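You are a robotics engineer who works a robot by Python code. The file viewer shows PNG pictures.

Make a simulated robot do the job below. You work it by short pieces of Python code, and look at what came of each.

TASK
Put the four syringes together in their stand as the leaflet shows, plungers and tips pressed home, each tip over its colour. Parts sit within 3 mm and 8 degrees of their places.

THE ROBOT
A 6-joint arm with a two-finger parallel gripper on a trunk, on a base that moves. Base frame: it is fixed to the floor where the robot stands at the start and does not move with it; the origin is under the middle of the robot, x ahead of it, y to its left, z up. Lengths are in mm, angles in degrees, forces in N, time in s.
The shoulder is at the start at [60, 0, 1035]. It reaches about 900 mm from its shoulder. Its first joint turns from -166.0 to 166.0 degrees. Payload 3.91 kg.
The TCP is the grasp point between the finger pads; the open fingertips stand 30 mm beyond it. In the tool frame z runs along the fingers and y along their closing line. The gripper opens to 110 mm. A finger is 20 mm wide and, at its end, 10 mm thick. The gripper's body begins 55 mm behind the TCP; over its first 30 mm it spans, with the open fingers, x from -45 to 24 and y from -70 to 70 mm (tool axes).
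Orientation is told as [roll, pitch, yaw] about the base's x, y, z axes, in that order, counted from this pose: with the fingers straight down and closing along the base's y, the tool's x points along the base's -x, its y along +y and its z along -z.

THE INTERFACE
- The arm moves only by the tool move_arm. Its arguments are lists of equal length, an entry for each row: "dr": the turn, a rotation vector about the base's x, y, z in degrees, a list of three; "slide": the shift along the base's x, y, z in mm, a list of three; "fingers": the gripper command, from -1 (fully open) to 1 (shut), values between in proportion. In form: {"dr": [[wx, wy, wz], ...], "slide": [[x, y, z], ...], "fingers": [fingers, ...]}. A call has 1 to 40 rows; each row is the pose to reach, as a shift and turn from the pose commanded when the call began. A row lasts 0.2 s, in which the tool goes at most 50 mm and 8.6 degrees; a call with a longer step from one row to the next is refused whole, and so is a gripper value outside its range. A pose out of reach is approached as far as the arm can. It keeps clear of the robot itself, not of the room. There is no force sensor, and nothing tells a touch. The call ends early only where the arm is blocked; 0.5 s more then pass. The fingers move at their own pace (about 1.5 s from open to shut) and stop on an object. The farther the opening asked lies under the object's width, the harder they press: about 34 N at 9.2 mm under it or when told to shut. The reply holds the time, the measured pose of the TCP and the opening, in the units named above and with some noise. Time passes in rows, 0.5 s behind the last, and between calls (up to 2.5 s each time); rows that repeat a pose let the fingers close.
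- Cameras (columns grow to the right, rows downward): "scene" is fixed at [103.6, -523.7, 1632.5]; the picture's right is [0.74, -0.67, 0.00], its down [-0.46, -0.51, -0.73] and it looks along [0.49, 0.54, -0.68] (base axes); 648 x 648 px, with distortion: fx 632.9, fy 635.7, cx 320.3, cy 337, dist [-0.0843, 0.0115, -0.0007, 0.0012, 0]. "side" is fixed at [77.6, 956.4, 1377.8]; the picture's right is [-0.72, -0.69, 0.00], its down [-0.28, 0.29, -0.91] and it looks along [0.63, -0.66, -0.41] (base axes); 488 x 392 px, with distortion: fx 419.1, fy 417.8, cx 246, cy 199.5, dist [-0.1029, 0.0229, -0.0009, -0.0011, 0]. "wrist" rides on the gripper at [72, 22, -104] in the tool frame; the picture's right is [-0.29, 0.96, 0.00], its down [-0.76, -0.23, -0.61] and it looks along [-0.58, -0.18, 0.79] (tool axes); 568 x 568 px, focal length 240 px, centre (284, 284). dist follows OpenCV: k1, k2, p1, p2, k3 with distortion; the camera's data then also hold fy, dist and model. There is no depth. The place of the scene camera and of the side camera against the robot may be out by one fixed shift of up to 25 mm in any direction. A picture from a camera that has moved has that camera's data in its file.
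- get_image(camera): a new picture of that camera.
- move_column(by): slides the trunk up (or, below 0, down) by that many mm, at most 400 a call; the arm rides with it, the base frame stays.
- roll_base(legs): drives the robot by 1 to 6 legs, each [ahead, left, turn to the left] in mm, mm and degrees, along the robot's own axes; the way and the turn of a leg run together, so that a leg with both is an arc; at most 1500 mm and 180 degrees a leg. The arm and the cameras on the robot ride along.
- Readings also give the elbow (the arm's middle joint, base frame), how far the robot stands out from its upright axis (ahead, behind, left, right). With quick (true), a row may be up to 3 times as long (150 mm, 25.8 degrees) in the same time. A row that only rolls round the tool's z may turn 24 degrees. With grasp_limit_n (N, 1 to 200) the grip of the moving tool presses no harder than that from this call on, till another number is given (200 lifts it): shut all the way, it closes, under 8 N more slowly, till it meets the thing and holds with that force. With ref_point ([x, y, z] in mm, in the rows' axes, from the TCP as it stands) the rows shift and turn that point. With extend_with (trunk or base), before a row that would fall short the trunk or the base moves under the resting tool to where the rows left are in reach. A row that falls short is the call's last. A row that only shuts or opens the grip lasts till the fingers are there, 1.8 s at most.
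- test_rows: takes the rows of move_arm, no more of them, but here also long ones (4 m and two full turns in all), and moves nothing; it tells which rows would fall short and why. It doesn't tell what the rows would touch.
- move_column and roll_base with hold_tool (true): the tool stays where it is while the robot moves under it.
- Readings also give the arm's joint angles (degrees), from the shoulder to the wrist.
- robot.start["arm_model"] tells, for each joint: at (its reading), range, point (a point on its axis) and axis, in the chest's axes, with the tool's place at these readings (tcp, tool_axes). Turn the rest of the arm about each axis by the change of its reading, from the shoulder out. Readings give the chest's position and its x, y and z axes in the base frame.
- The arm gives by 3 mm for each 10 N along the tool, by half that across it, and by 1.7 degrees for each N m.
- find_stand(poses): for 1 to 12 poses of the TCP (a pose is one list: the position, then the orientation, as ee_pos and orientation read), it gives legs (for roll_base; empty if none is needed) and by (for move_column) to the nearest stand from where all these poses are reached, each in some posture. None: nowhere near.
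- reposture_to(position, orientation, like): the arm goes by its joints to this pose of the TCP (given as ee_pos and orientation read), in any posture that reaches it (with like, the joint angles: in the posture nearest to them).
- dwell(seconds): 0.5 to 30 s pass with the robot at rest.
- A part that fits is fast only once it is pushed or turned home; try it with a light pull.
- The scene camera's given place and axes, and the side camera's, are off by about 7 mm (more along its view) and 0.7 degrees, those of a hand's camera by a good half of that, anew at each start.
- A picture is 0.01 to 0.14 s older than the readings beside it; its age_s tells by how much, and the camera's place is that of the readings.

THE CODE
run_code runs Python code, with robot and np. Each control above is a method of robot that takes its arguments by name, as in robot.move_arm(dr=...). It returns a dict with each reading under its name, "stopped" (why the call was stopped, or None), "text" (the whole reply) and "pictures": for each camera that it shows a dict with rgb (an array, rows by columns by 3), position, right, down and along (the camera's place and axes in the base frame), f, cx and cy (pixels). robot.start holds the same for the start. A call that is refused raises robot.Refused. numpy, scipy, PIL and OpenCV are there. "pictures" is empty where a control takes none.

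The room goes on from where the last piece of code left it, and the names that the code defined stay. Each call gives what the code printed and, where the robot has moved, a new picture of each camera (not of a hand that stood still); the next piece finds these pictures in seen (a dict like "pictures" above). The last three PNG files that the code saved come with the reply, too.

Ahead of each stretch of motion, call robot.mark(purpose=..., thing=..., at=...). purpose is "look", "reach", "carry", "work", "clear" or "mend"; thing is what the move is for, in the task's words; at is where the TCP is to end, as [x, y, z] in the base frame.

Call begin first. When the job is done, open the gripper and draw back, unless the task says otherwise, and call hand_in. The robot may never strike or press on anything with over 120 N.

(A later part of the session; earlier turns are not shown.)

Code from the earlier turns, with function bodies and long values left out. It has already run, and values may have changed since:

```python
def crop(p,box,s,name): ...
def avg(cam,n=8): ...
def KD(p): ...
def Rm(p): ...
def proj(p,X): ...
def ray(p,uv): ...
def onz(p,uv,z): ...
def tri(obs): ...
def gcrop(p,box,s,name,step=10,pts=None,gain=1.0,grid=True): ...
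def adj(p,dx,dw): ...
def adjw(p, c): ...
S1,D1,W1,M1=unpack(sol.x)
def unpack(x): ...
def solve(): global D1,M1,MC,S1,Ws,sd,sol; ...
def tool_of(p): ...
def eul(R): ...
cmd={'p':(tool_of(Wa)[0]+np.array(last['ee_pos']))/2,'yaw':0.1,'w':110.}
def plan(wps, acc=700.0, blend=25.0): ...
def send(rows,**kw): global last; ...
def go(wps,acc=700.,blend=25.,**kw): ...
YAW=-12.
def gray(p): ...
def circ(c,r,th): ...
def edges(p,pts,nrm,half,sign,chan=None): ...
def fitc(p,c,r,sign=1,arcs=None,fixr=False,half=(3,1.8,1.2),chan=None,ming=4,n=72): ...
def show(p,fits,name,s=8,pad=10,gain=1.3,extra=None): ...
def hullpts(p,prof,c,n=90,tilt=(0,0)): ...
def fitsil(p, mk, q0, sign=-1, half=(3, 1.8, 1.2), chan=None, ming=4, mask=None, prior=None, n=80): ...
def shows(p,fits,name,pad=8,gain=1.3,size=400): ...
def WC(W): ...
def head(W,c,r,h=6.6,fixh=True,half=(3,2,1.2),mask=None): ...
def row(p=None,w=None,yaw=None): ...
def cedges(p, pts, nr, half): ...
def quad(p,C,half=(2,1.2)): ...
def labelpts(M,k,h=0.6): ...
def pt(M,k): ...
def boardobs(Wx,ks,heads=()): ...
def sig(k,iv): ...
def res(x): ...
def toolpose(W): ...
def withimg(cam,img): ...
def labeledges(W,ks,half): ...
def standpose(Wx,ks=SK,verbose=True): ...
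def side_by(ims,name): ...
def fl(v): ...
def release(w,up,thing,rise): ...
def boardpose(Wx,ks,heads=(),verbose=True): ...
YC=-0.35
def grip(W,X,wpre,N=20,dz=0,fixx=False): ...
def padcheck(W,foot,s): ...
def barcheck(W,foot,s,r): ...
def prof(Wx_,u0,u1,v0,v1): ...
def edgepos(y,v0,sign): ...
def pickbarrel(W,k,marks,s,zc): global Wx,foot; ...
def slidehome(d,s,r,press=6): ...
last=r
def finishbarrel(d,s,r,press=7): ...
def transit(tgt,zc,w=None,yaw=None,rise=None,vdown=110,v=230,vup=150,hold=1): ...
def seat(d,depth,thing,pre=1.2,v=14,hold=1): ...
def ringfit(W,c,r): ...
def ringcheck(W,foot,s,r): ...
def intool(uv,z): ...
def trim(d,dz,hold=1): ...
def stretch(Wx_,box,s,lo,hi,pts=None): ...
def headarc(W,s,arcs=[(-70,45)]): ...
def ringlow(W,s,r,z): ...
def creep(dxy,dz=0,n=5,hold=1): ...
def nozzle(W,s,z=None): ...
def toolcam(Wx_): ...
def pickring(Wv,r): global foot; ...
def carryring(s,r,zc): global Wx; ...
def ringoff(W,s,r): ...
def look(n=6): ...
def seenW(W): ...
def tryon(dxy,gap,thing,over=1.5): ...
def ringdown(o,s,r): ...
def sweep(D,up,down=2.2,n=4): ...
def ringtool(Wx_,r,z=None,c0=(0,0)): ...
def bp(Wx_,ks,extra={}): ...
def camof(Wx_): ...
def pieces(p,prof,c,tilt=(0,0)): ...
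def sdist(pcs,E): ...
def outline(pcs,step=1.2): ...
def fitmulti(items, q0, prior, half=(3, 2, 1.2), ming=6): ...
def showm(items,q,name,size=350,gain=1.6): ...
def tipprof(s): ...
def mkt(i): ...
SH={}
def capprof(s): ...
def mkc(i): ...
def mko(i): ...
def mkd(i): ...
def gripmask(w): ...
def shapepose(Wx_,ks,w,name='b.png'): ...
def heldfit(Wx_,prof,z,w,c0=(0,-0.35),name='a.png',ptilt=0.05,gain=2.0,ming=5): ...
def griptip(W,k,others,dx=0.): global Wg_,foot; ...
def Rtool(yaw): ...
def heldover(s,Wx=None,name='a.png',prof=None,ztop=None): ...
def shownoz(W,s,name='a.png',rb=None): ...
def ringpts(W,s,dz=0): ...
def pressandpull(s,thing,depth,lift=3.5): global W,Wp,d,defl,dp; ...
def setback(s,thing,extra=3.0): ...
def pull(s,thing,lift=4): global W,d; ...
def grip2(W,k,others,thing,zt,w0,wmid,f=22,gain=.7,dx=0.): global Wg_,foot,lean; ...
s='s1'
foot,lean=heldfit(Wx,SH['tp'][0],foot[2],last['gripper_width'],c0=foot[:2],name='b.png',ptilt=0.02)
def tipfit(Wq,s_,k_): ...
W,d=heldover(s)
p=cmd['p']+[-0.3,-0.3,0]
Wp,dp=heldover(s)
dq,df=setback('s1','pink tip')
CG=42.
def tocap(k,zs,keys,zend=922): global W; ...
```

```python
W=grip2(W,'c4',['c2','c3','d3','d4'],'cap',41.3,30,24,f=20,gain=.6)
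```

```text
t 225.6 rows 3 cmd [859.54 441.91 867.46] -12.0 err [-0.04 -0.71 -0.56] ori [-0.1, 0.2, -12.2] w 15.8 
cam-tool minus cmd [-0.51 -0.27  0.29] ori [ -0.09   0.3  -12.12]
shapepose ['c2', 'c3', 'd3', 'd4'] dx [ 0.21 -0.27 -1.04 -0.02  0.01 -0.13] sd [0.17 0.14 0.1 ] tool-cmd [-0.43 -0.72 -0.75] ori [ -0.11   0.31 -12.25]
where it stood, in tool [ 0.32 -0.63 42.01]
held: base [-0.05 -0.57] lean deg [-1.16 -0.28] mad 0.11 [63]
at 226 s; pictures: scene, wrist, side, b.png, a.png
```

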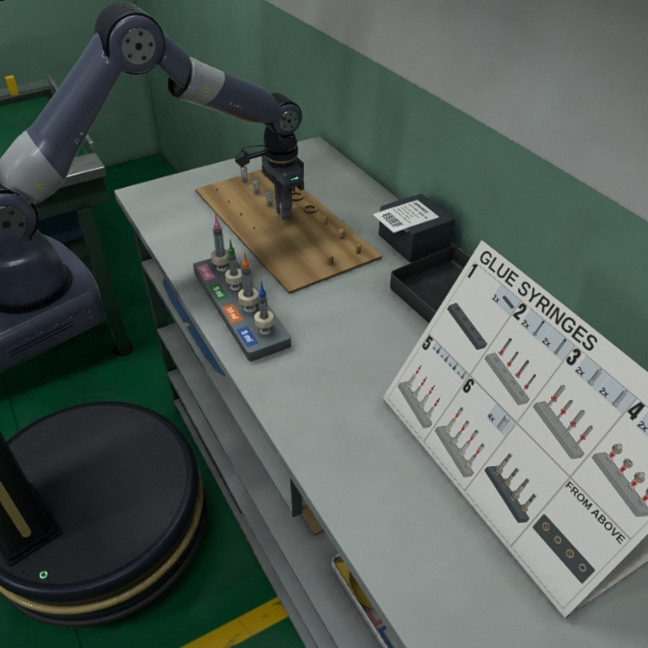

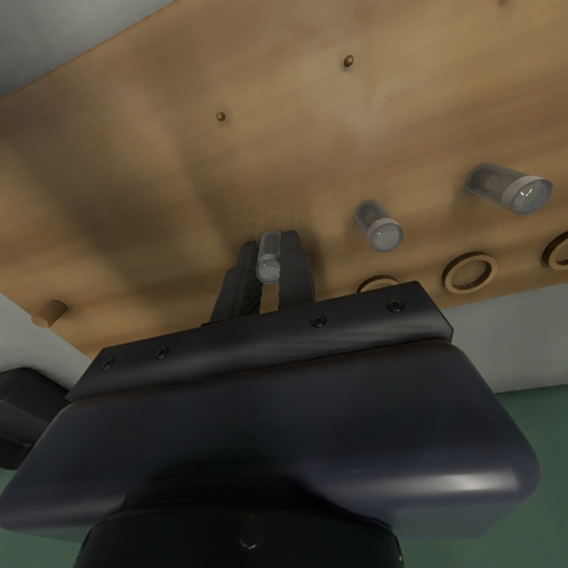

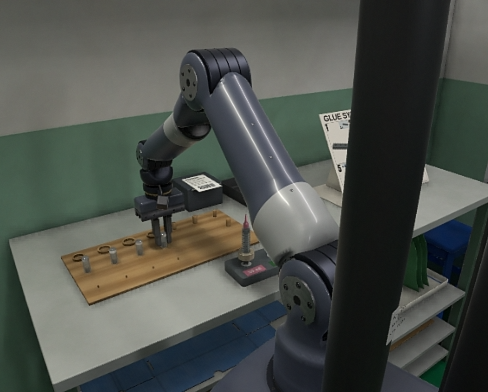

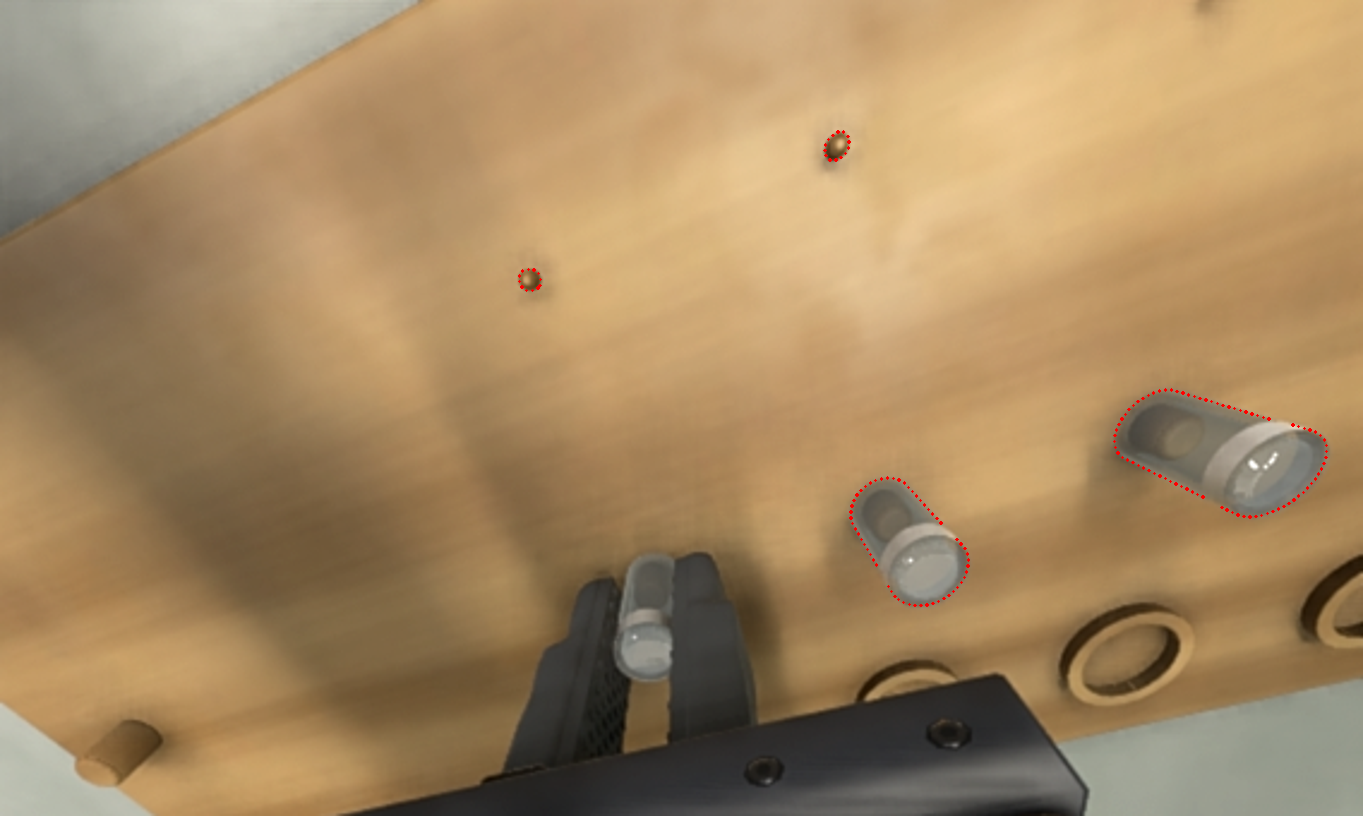

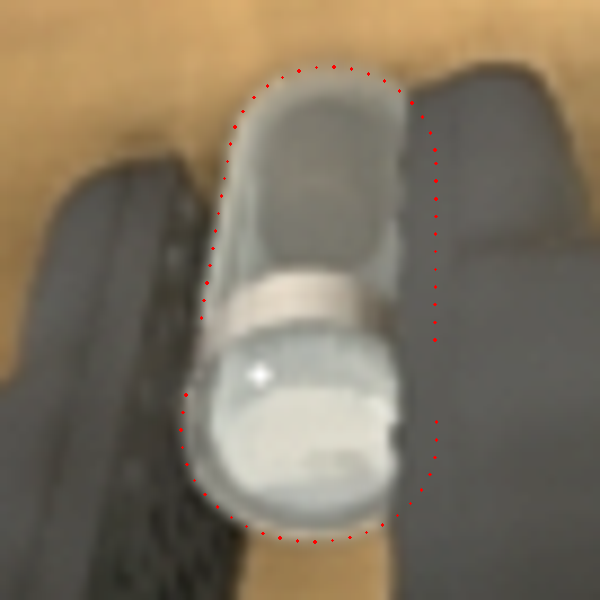

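```python
ZT={'s1':932.0,'s3':932.0,'s2':916.7,'s4':916.7}
def showcap(W,s,name='a.png'):
    hp=W['tp']+W['R']@foot; uv=proj(W,hp)[0]; u,v=int(uv[0]),int(uv[1]); rb=9.5 if s in('s1','s3') else 7.5
    pts=np.r_[proj(W,circ(np.r_[M1[s][:2],ZT[s]],5.8,np.linspace(0,6.28,40))),proj(W,circ(hp,8.2,np.linspace(0,6.28,40)))]
    side_by([gcrop(W,(u-30,v-30,u+30,v+50),11,None,grid=False,gain=1.6),gcrop(W,(u-30,v-30,u+30,v+50),11,None,grid=False,gain=1.6,pts=pts)],name)
def carrycap(s,zs):
    global W,d
    tgt=np.r_[M1[s][:2],ZT[s]+15]-Rtool(YAW)@foot-np.array([-0.8,-1.8,-0.5])
    robot.mark(purpose='carry',thing='cap',at=fl(tgt))
    transit(tgt,(zs,tgt[2]+46),rise=(22,70),vdown=65,hold=2)
    W,d=heldover(s,ztop=ZT[s]); showcap(W,s)
foot=np.array([0.1,-0.45,42.0]); s='s4'
carrycap(s,975)
```

```text
t 229.3 rows 18 cmd [590.71 169.25 974.2 ] -12.0 err [-0.51 -1.85  0.7 ] ori [-0.1, 0.1, -12.2] w 15.8 
cam-tool minus cmd [-1.54 -2.89 -0.89] ori [ -0.12   0.19 -12.18]
standpose dx [ 0.43  0.76  0.76  0.09 -0.07 -0.01] mad 0.1 285 tool-cmd [-0.98 -1.97 -0.12] ori [ -0.02   0.14 -12.19]
held base - target [-0.29 -0.16 15.38]
at 229 s; pictures: scene, wrist, side, a.png
```

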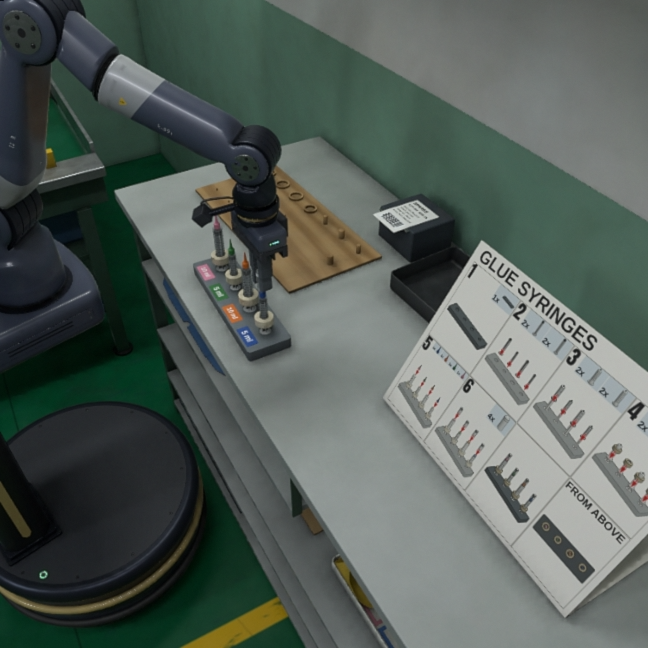

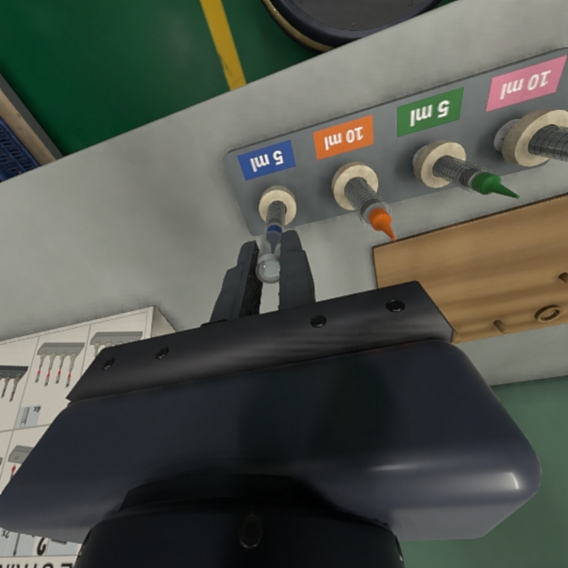

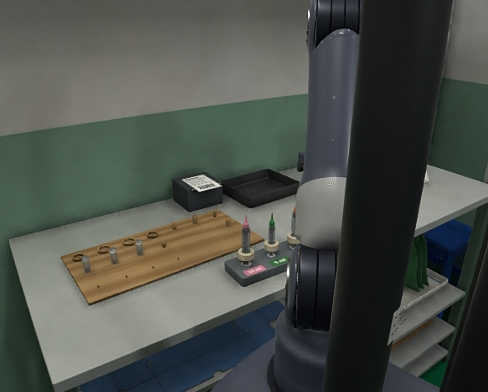

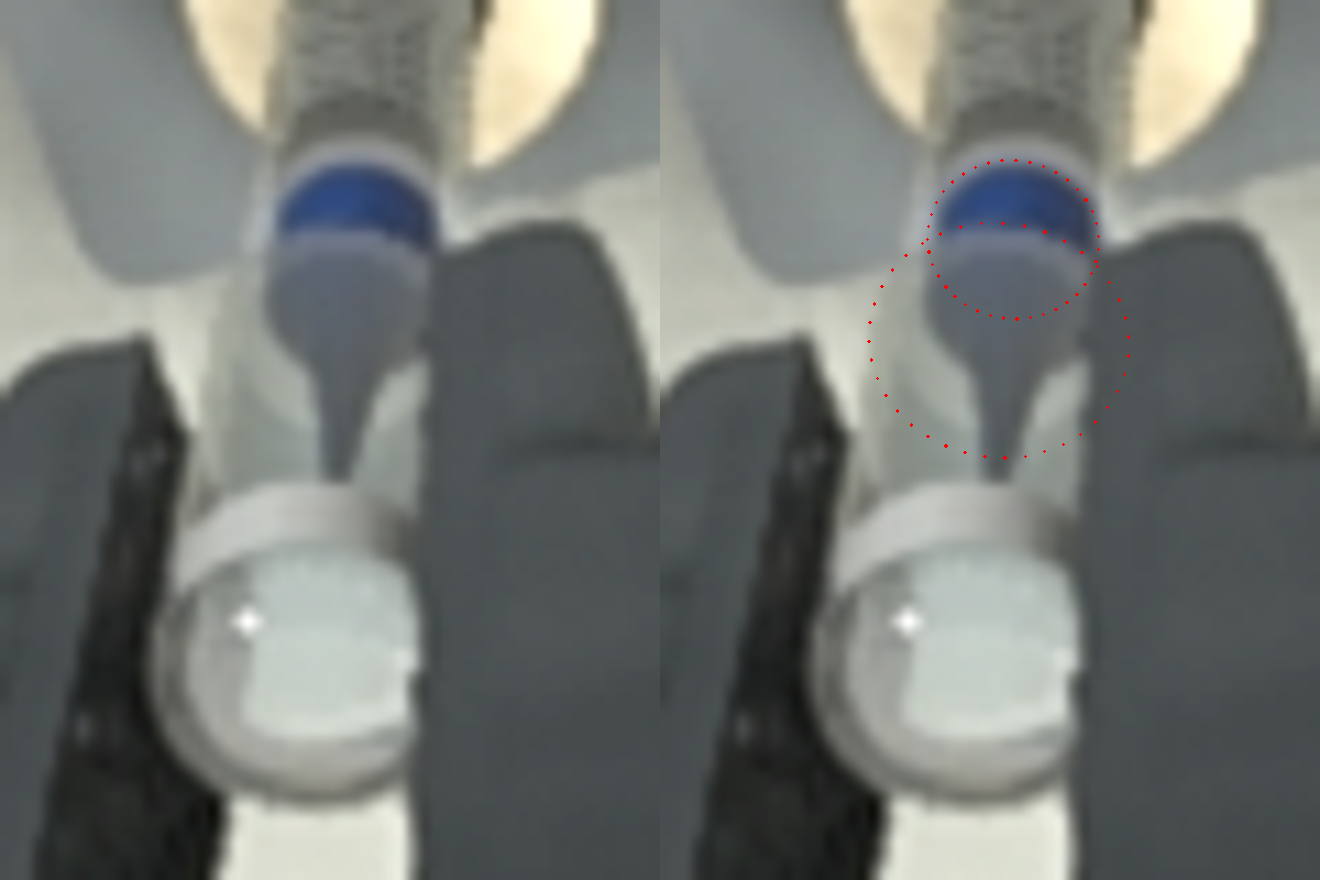

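```python
p=cmd['p']+[0.25,0.15,0]
robot.mark(purpose='work',thing='cap',at=fl(p-[0,0,9.5]))
send([row(p-[0,0,z]) for z in(2.5,5,7.3,9.5,9.5)])
W,d=heldover(s,ztop=ZT[s]); showcap(W,s)
```

```text
t 230.5 rows 5 cmd [590.96 169.4  964.7 ] -12.0 err [-0.96 -1.9   0.  ] ori [-0.1, 0.1, -12.2] w 15.8 
cam-tool minus cmd [-1.7  -3.12  0.29] ori [ -0.1    0.27 -12.14]
standpose dx [ 0.76  0.99 -0.35  0.06 -0.07 -0.05] mad 0.1 273 tool-cmd [-0.85 -2.07 -0.03] ori [ -0.02   0.22 -12.19]
held base - target [ 0.04 -0.1   5.98]
at 231 s; pictures: scene, wrist, side, a.png
```

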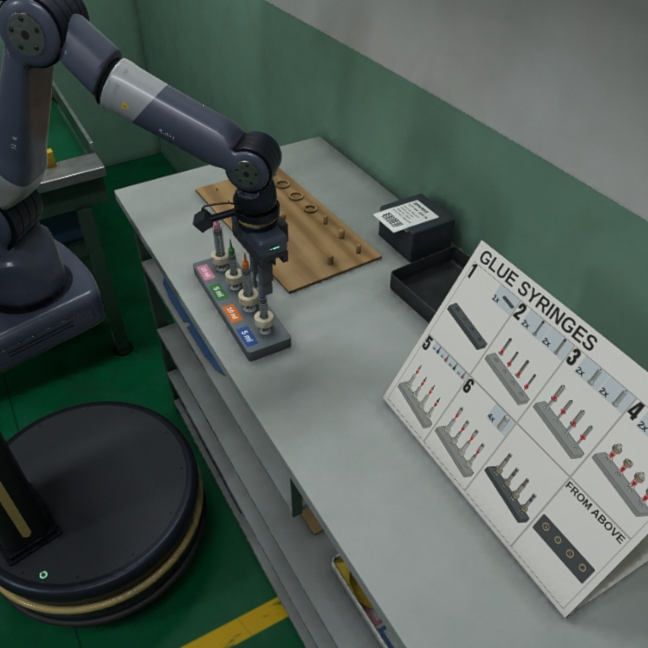

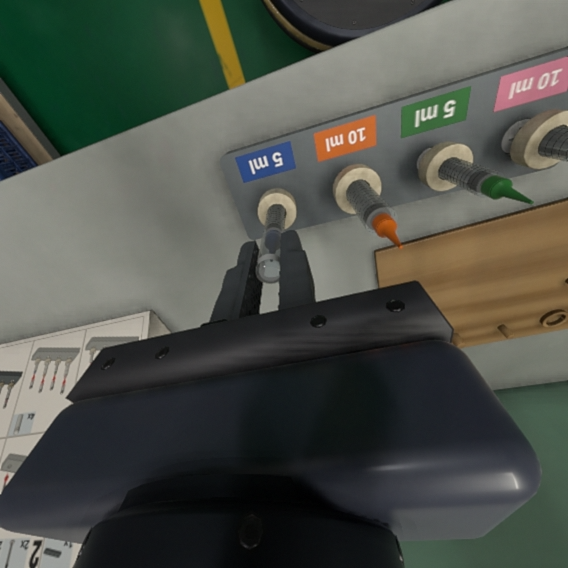

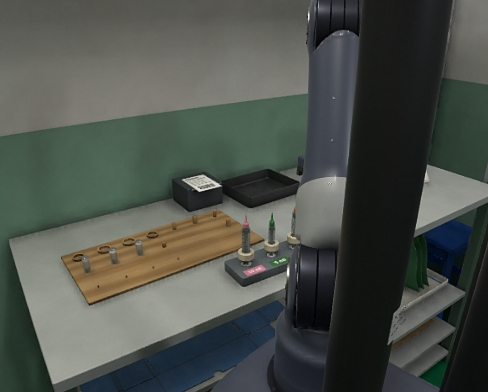

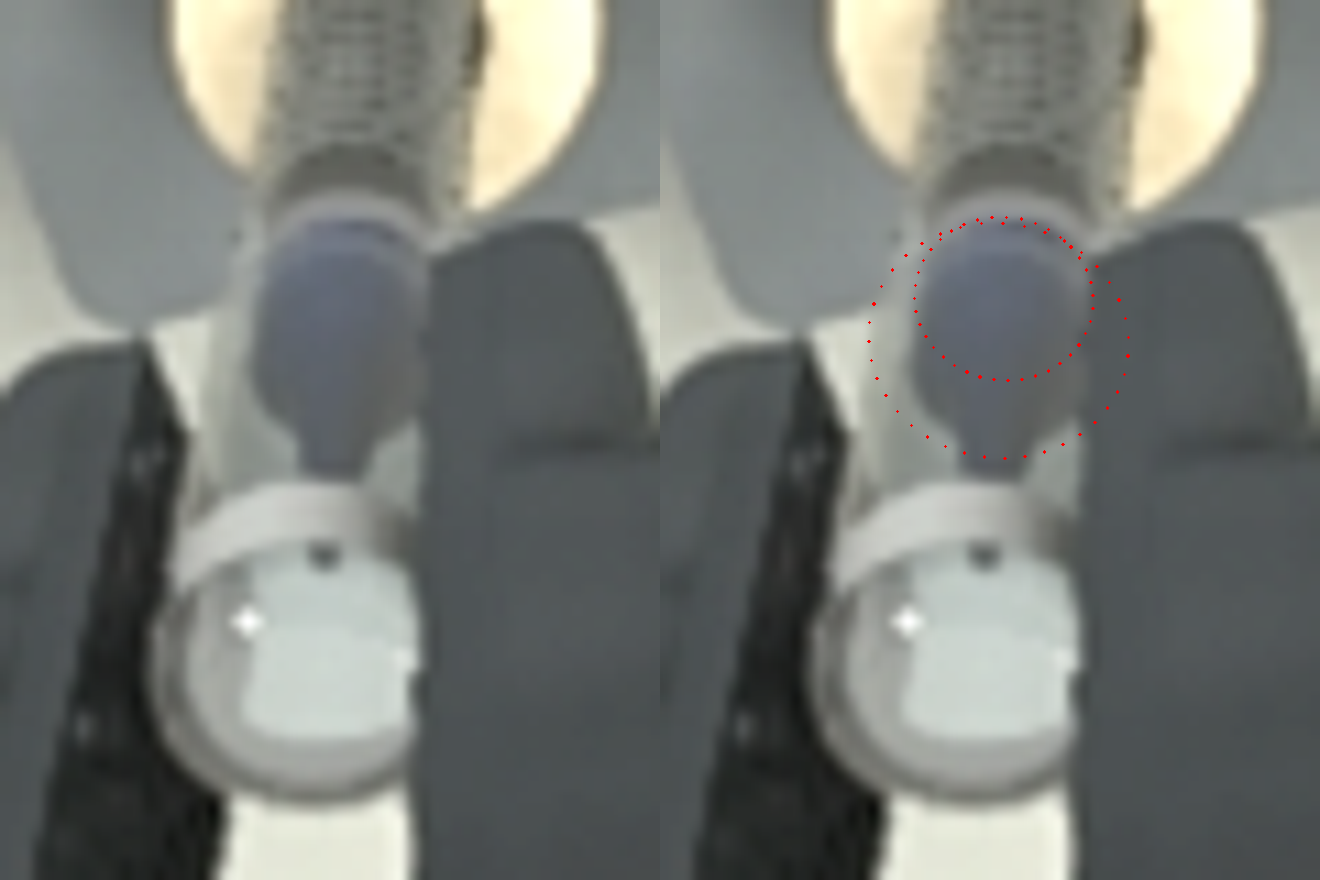

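```python
p=cmd['p'].copy()
robot.mark(purpose='work',thing='cap',at=fl(p-[0,0,11.5]))
send([row(p-[0,0,z]) for z in(2.5,5,7.3,9.5,11.5,11.5)])
Wp,dp=heldover(s,ztop=ZT[s]); defl=Wp['tp'][2]-cmd['p'][2]; showcap(Wp,s)
```

```text
t 231.8 rows 6 cmd [590.96 169.4  953.2 ] -12.0 err [-1.06 -1.8   6.1 ] ori [-0.1, 0.0, -12.2] w 15.8 
cam-tool minus cmd [-0.72 -2.06  5.09] ori [ -0.19   0.22 -12.11]
standpose dx [-0.12  0.48  0.24  0.04  0.   -0.05] mad 0.1 269 tool-cmd [-0.88 -1.56  5.29] ori [ -0.14   0.23 -12.16]
held base - target [-0.02  0.32 -0.2 ]
at 232 s; pictures: scene, wrist, side, a.png
```

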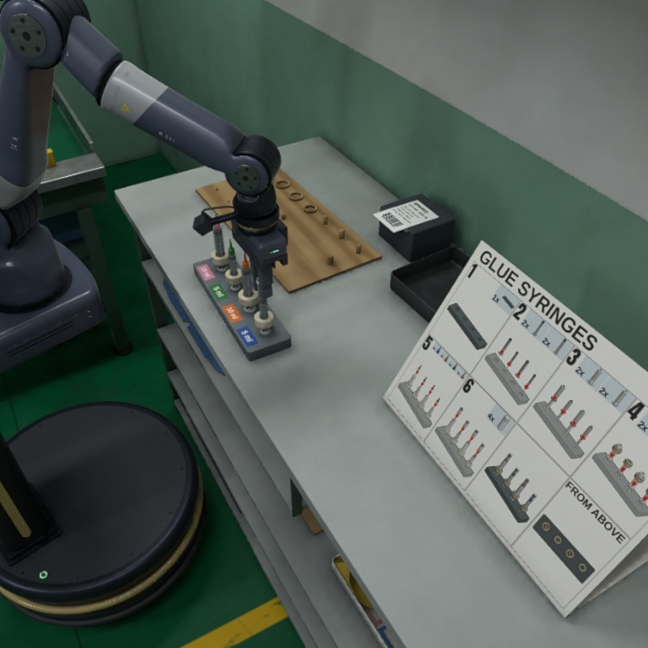

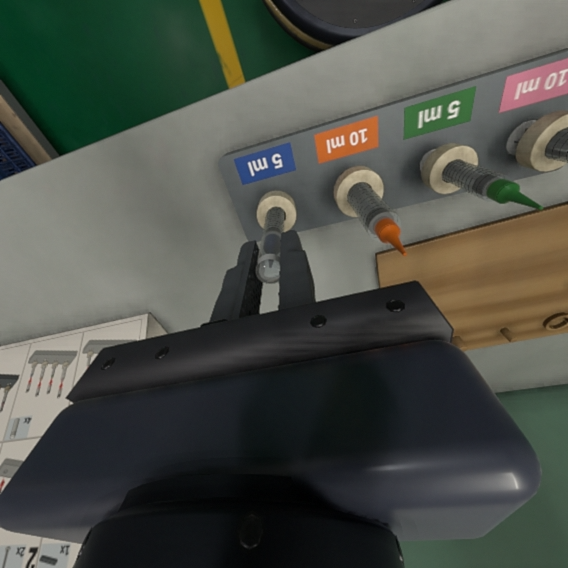

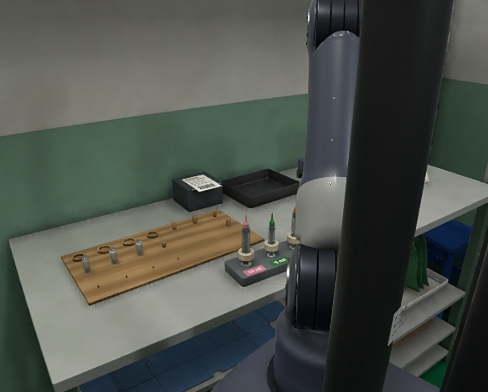

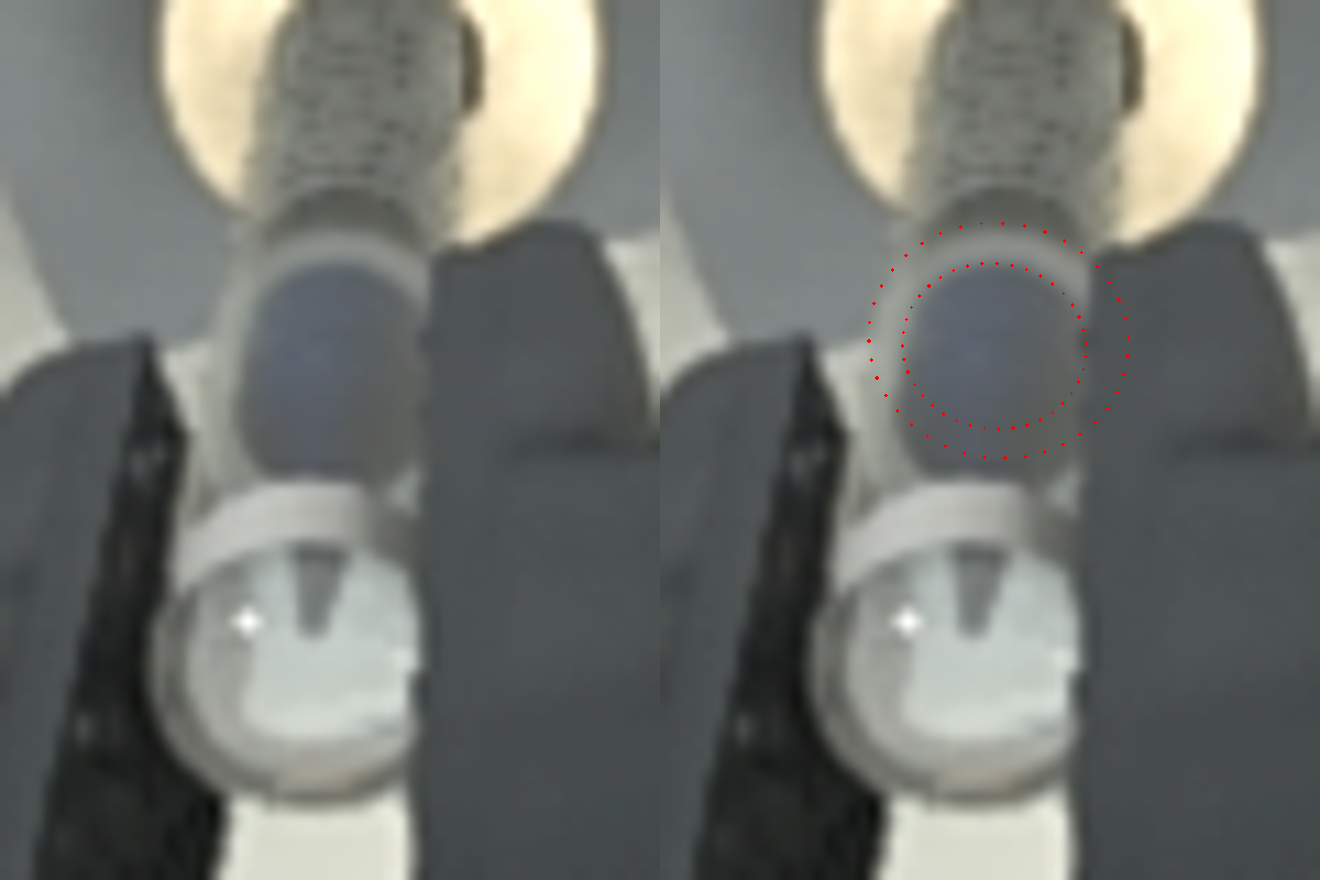

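```python
p=cmd['p'].copy(); up=defl+3; robot.mark(purpose='work',thing='cap',at=fl(p+[0,0,up]))
send([row(p+[0,0,up*a]) for a in(.35,.7,1,1)])
W,d=heldover(s,ztop=ZT[s])
uv=proj(W,W['tp']+W['R']@foot)[0]; u,v=int(uv[0]),int(uv[1])
side_by([gcrop(X,(u-35,v-55,u+35,v+50),9,None,grid=False,gain=1.5) for X in (Wp,W)],'a.png')
```

```text
t 232.7 rows 4 cmd [590.96 169.4  961.49] -12.0 err [-1.76 -2.8   0.01] ori [0.0, 0.1, -12.2] w 15.8 
cam-tool minus cmd [-1.74 -3.6  -0.63] ori [ -0.04   0.28 -12.22]
standpose dx [ 0.5   1.32  0.12  0.08 -0.04  0.02] mad 0.1 271 tool-cmd [-1.13 -2.11 -0.52] ori [  0.05   0.25 -12.2 ]
held base - target [-0.25 -0.09  2.27]
at 233 s; pictures: scene, wrist, side, a.png
```

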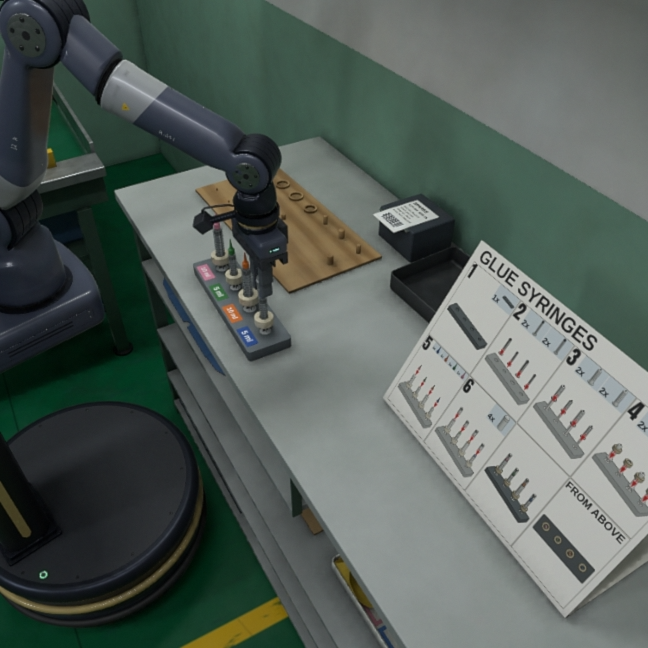

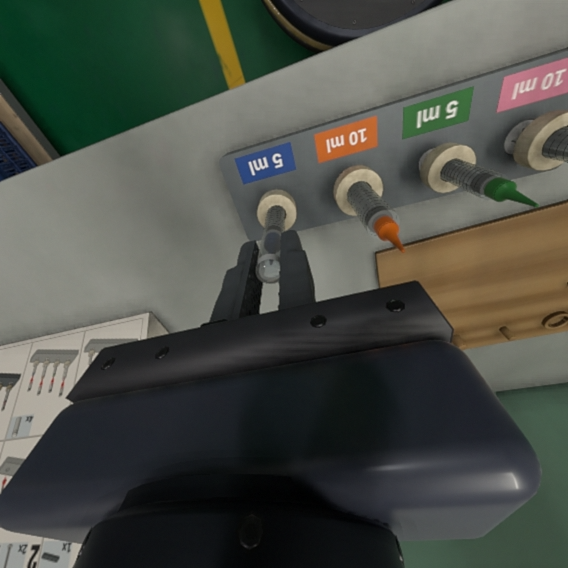

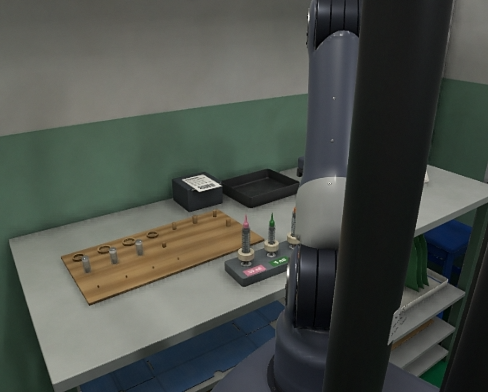

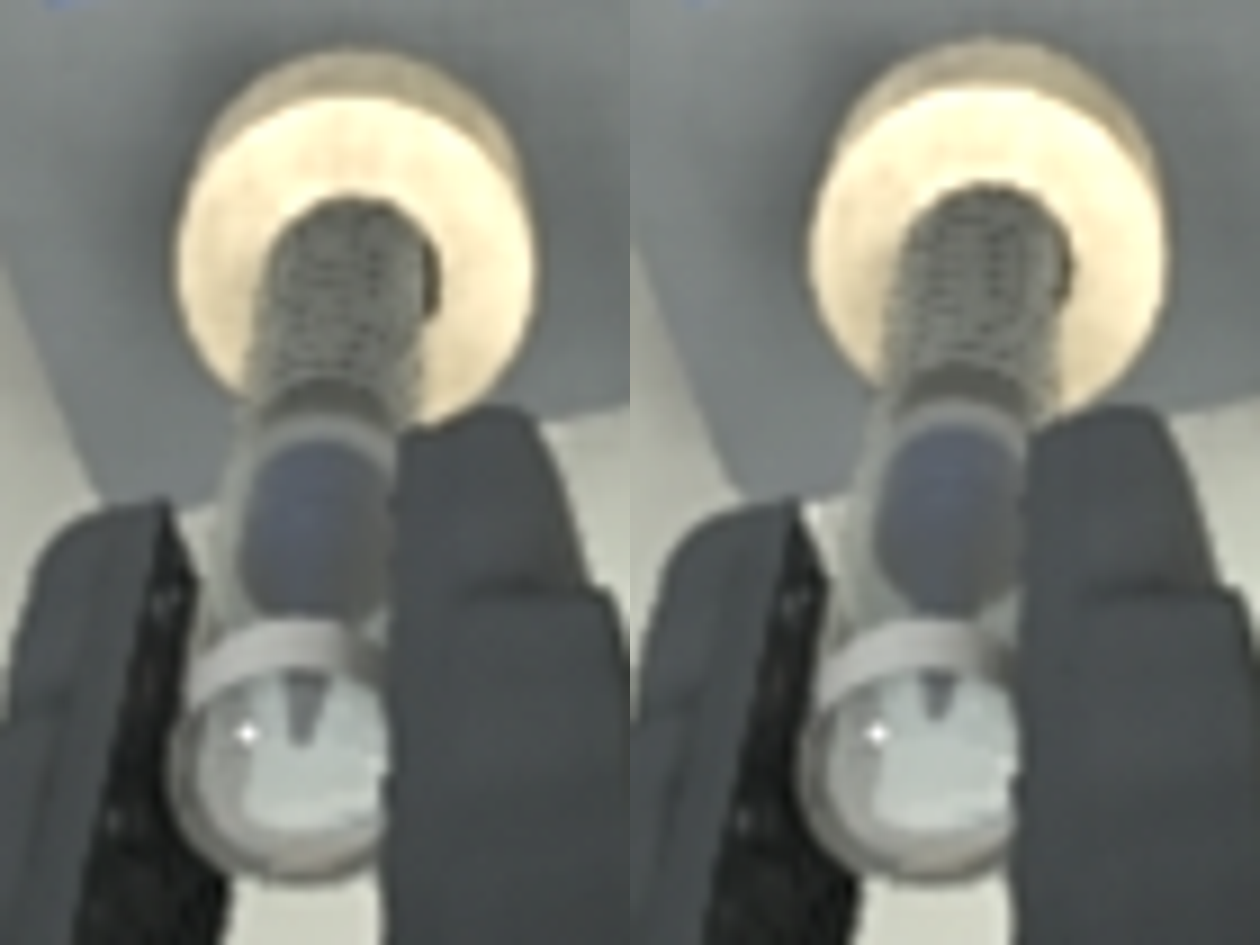

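```python
p=cmd['p'].copy(); robot.mark(purpose='work',thing='cap',at=fl(p-[0,0,10]))
send([row(p-[0,0,z]) for z in(3,6.5,10,10)])
Wq,dq=heldover(s,ztop=ZT[s]); df=Wq['tp'][2]-cmd['p'][2]
assert abs(dq[2]-dp[2])<0.7
release(30,max(df-0.7,0),'cap',40)
tocap('c3',1004,['c1','c2','c3','d1','d2','d3','d4'],zend=925)
```

```text
t 233.6 rows 4 cmd [590.96 169.4  951.49] -12.0 err [-1.66 -1.1   6.71] ori [0.0, 0.1, -12.2] w 15.8 
cam-tool minus cmd [-1.28 -2.48  6.4 ] ori [ -0.02   0.33 -12.16]
standpose dx [ 0.22  0.55  0.44  0.03 -0.03 -0.04] mad 0.1 269 tool-cmd [-1.04 -1.93  6.86] ori [  0.01   0.31 -12.2 ]
held base - target [-0.21  0.07 -0.34]
t 234.3 rows 2 cmd [590.96 169.4  957.65] -12.0 err [-0.06 -1.8  -0.55] ori [0.0, 0.2, -12.2] w 30.7 
t 238.1 rows 17 cmd [871.28 506.79 867.2 ] -12.0 err [-0.18  0.31  0.2 ] ori [-0.1, 0.2, -12.2] w 30.7 
cam-tool minus cmd [-0.28 -0.19 -0.65] ori [ -0.14   0.32 -12.24]
shapepose ['c1', 'c2', 'c3', 'd2', 'd3', 'd4'] dx [-0.01 -1.32  0.35  0.02  0.01  0.01] sd [0.15 0.13 0.08] tool-cmd [-0.31 -1.46 -0.32] ori [ -0.12   0.33 -12.24]
cap in tool [ 0.42 -0.96 42.19]
at 238 s; pictures: scene, wrist, side, b.png
```

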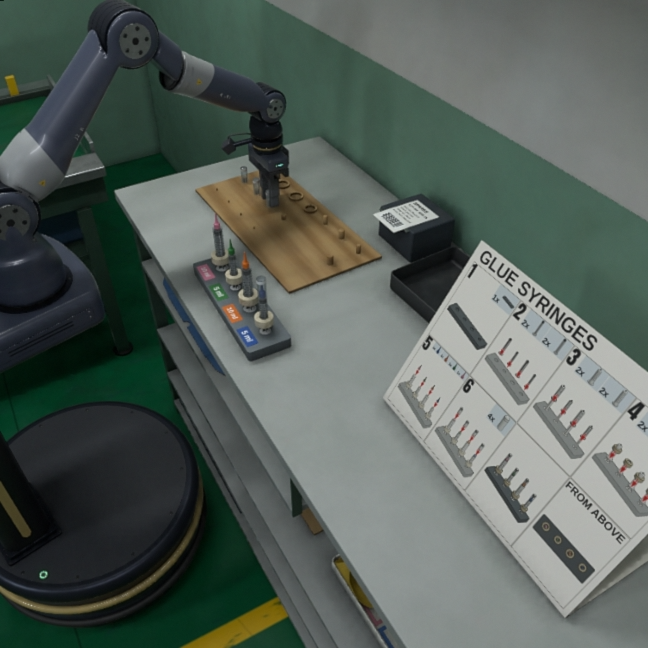

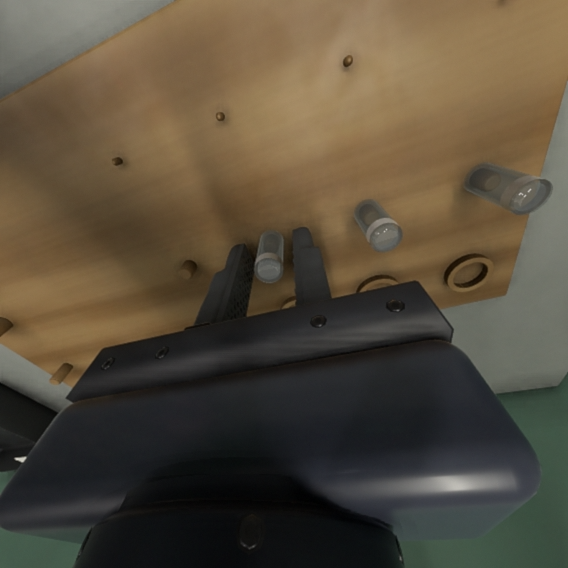

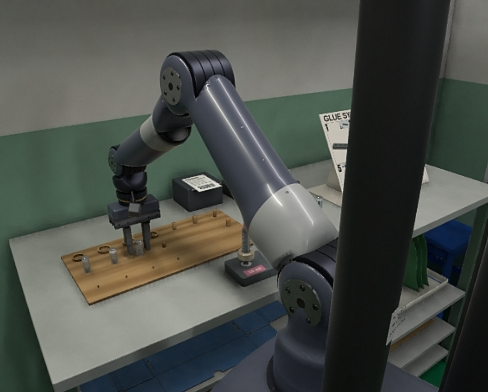

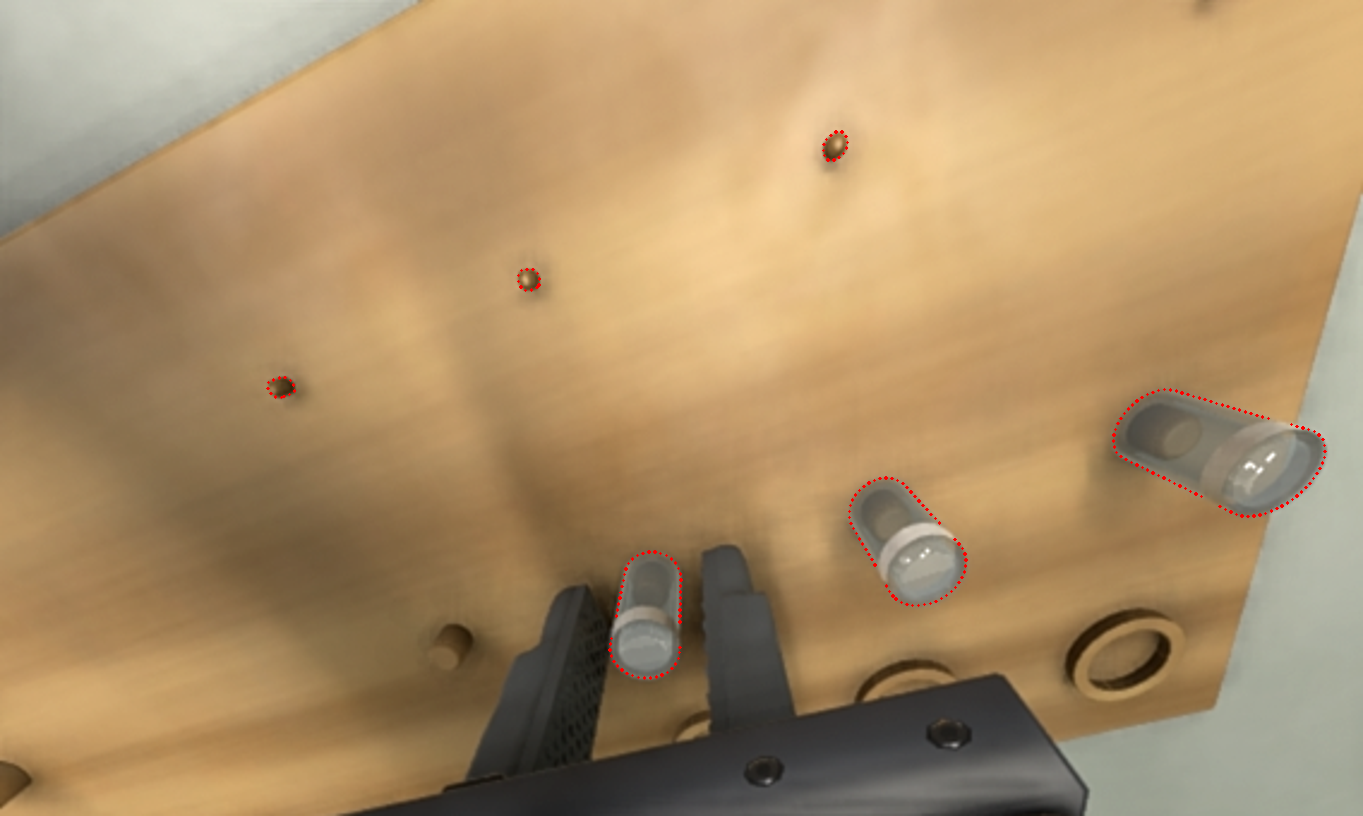

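```python
W=grip2(W,'c3',['c1','c2','d2','d3','d4'],'cap',42.1,30,24,f=20,gain=.7)
assert 14.5<last['gripper_width']<17 and np.abs(foot[:2]).max()<2
foot[1]=-0.45; s='s3'
carrycap(s,975)
```

```text
t 239.5 rows 3 cmd [870.91 506.44 867.12] -12.0 err [ 0.29 -1.44  0.08] ori [0.1, -0.3, -12.2] w 15.9 
cam-tool minus cmd [-0.43 -0.33  0.39] ori [ -0.04  -0.08 -12.18]
shapepose ['c1', 'c2', 'd2', 'd3', 'd4'] dx [-0.15 -1.32 -0.87  0.03 -0.03 -0.05] sd [0.16 0.13 0.08] tool-cmd [-0.55 -1.65 -0.47] ori [ -0.01  -0.1  -12.23]
where it stood, in tool [ 0.24 -0.38 41.95]
held: base [ 0.47 -0.46] lean deg [-0.76 -0.45] mad 0.1 [64]
t 243.2 rows 18 cmd [608.18 237.04 989.45] -12.0 err [-1.28 -1.24 -1.05] ori [0.0, 0.4, -12.2] w 15.9 
cam-tool minus cmd [-1.74 -1.18 -1.06] ori [ -0.01   0.41 -12.16]
standpose dx [ 0.14 -0.14  0.56  0.01 -0.03 -0.04] mad 0.1 288 tool-cmd [-1.56 -1.34 -0.48] ori [  0.01   0.38 -12.21]
held base - target [-1.03  0.53 15.02]
at 243 s; pictures: scene, wrist, side, b.png, a.png
```

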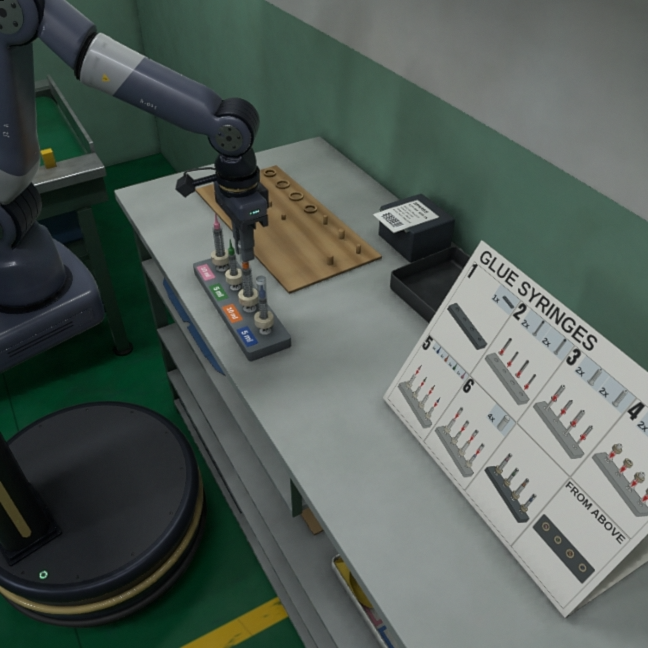

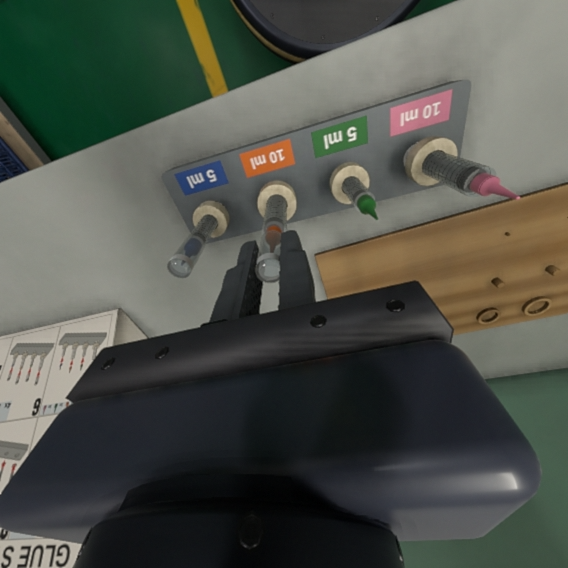

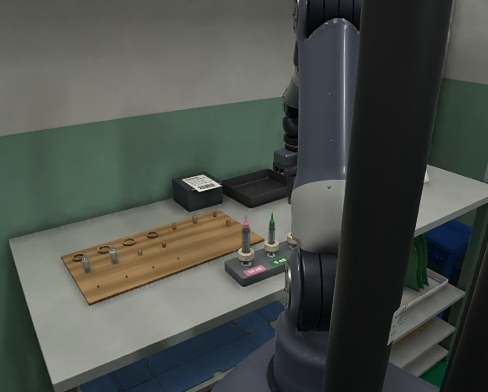

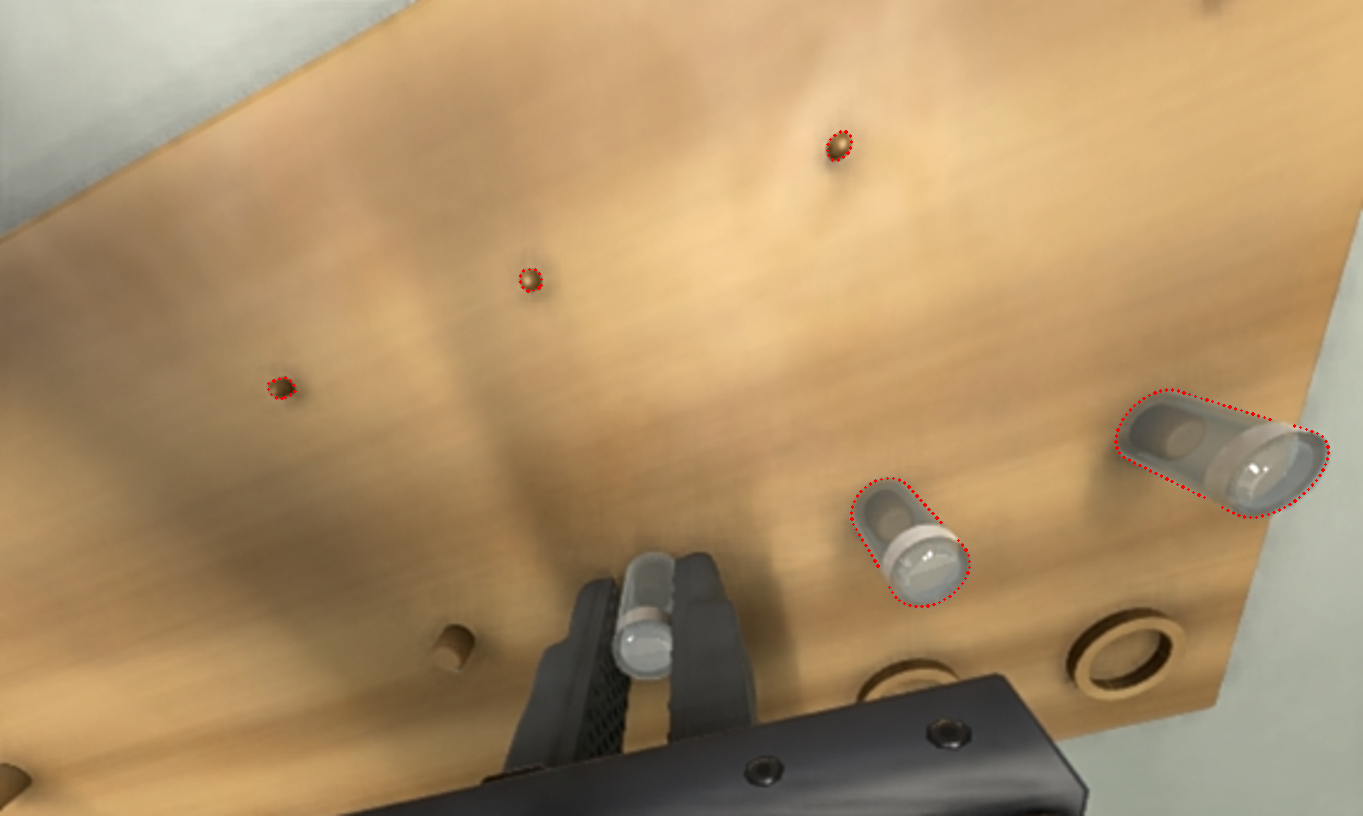

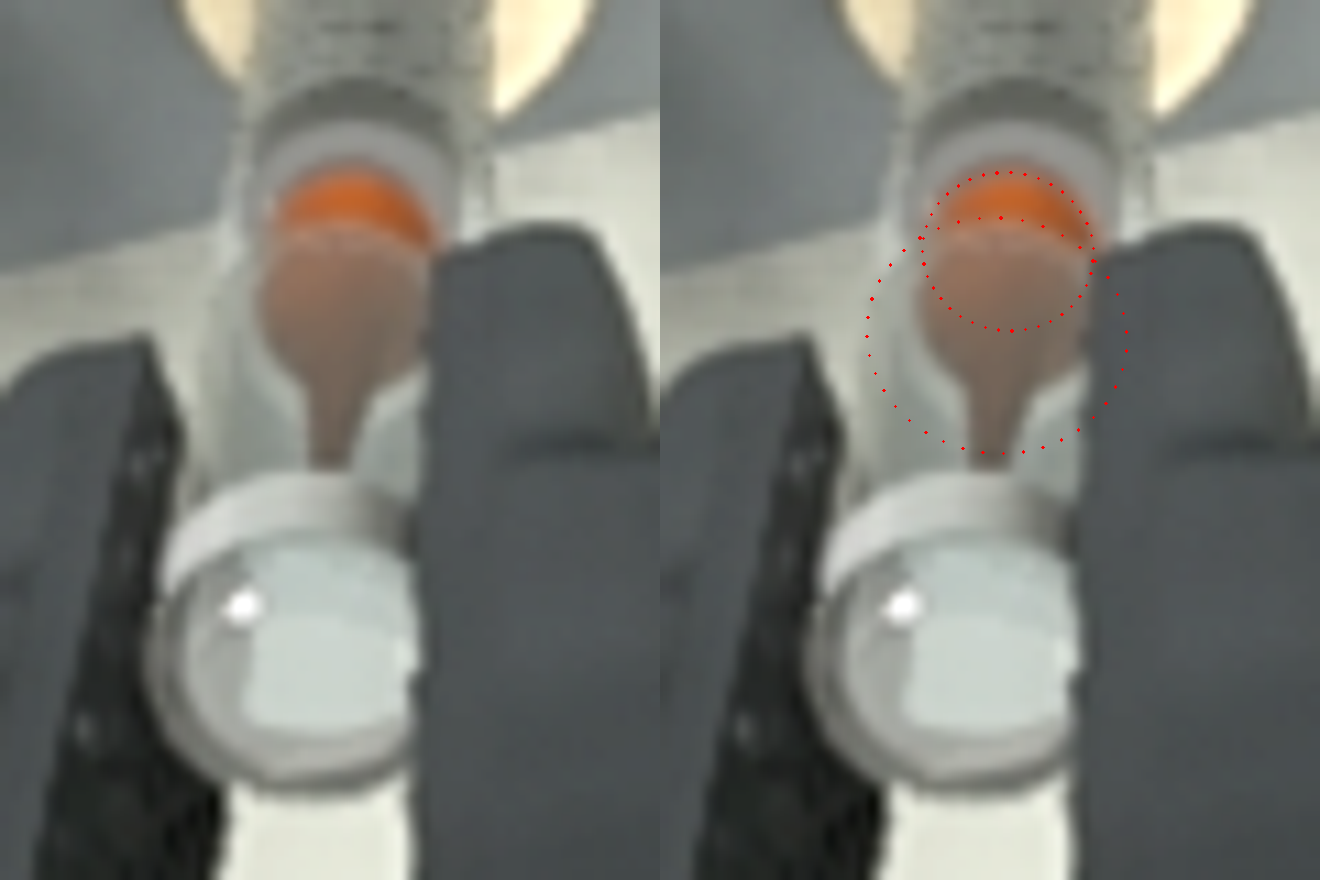

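```python
def capon(s,dxy,press=4.5):
    global W,d,Wp,dp,defl
    p=cmd['p']+[dxy[0],dxy[1],0]; h=d[2]-6.0
    robot.mark(purpose='work',thing='cap',at=fl(p-[0,0,d[2]+press]))
    send([row(p-[0,0,h*a]) for a in(.27,.53,.78,1,1)])
    W,d=heldover(s,ztop=ZT[s])
    if d[2]>7.7: showcap(W,s); print('blocked?'); return False
    p=cmd['p']+[-d[0]*.5,-d[1]*.5,0]; h=d[2]+press-(W['tp'][2]-cmd['p'][2])
    send([row(p-[0,0,h*a]) for a in(.25,.5,.75,1,1)])
    Wp,dp=heldover(s,ztop=ZT[s]); defl=Wp['tp'][2]-cmd['p'][2]; showcap(Wp,s); return abs(dp[2])<1
ok=capon(s,(0.6,-0.25)); print(ok)
```

```text
t 244.6 rows 5 cmd [608.78 236.79 980.42] -12.0 err [-0.68 -1.29  0.48] ori [-0.1, 0.3, -12.2] w 15.9 
cam-tool minus cmd [-2.1  -2.07 -0.36] ori [ -0.08   0.38 -12.16]
standpose dx [ 0.53  0.37 -0.13  0.08 -0.07 -0.06] mad 0.1 288 tool-cmd [-1.48 -1.62 -0.47] ori [  0.01   0.32 -12.22]
held base - target [-0.31 -0.01  6.01]
t 245.7 rows 5 cmd [608.93 236.8  969.44] -12.0 err [-1.23 -1.3   4.96] ori [-0.1, 0.3, -12.2] w 15.9 
cam-tool minus cmd [-0.92 -2.77  3.96] ori [ -0.07   0.26 -12.14]
standpose dx [-0.01  0.57  0.1   0.06  0.   -0.07] mad 0.1 288 tool-cmd [-1.   -2.17  4.01] ori [ -0.01   0.27 -12.21]
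held base - target [ 0.36 -0.57 -0.5 ]
True
at 246 s; pictures: scene, wrist, side, a.png
```

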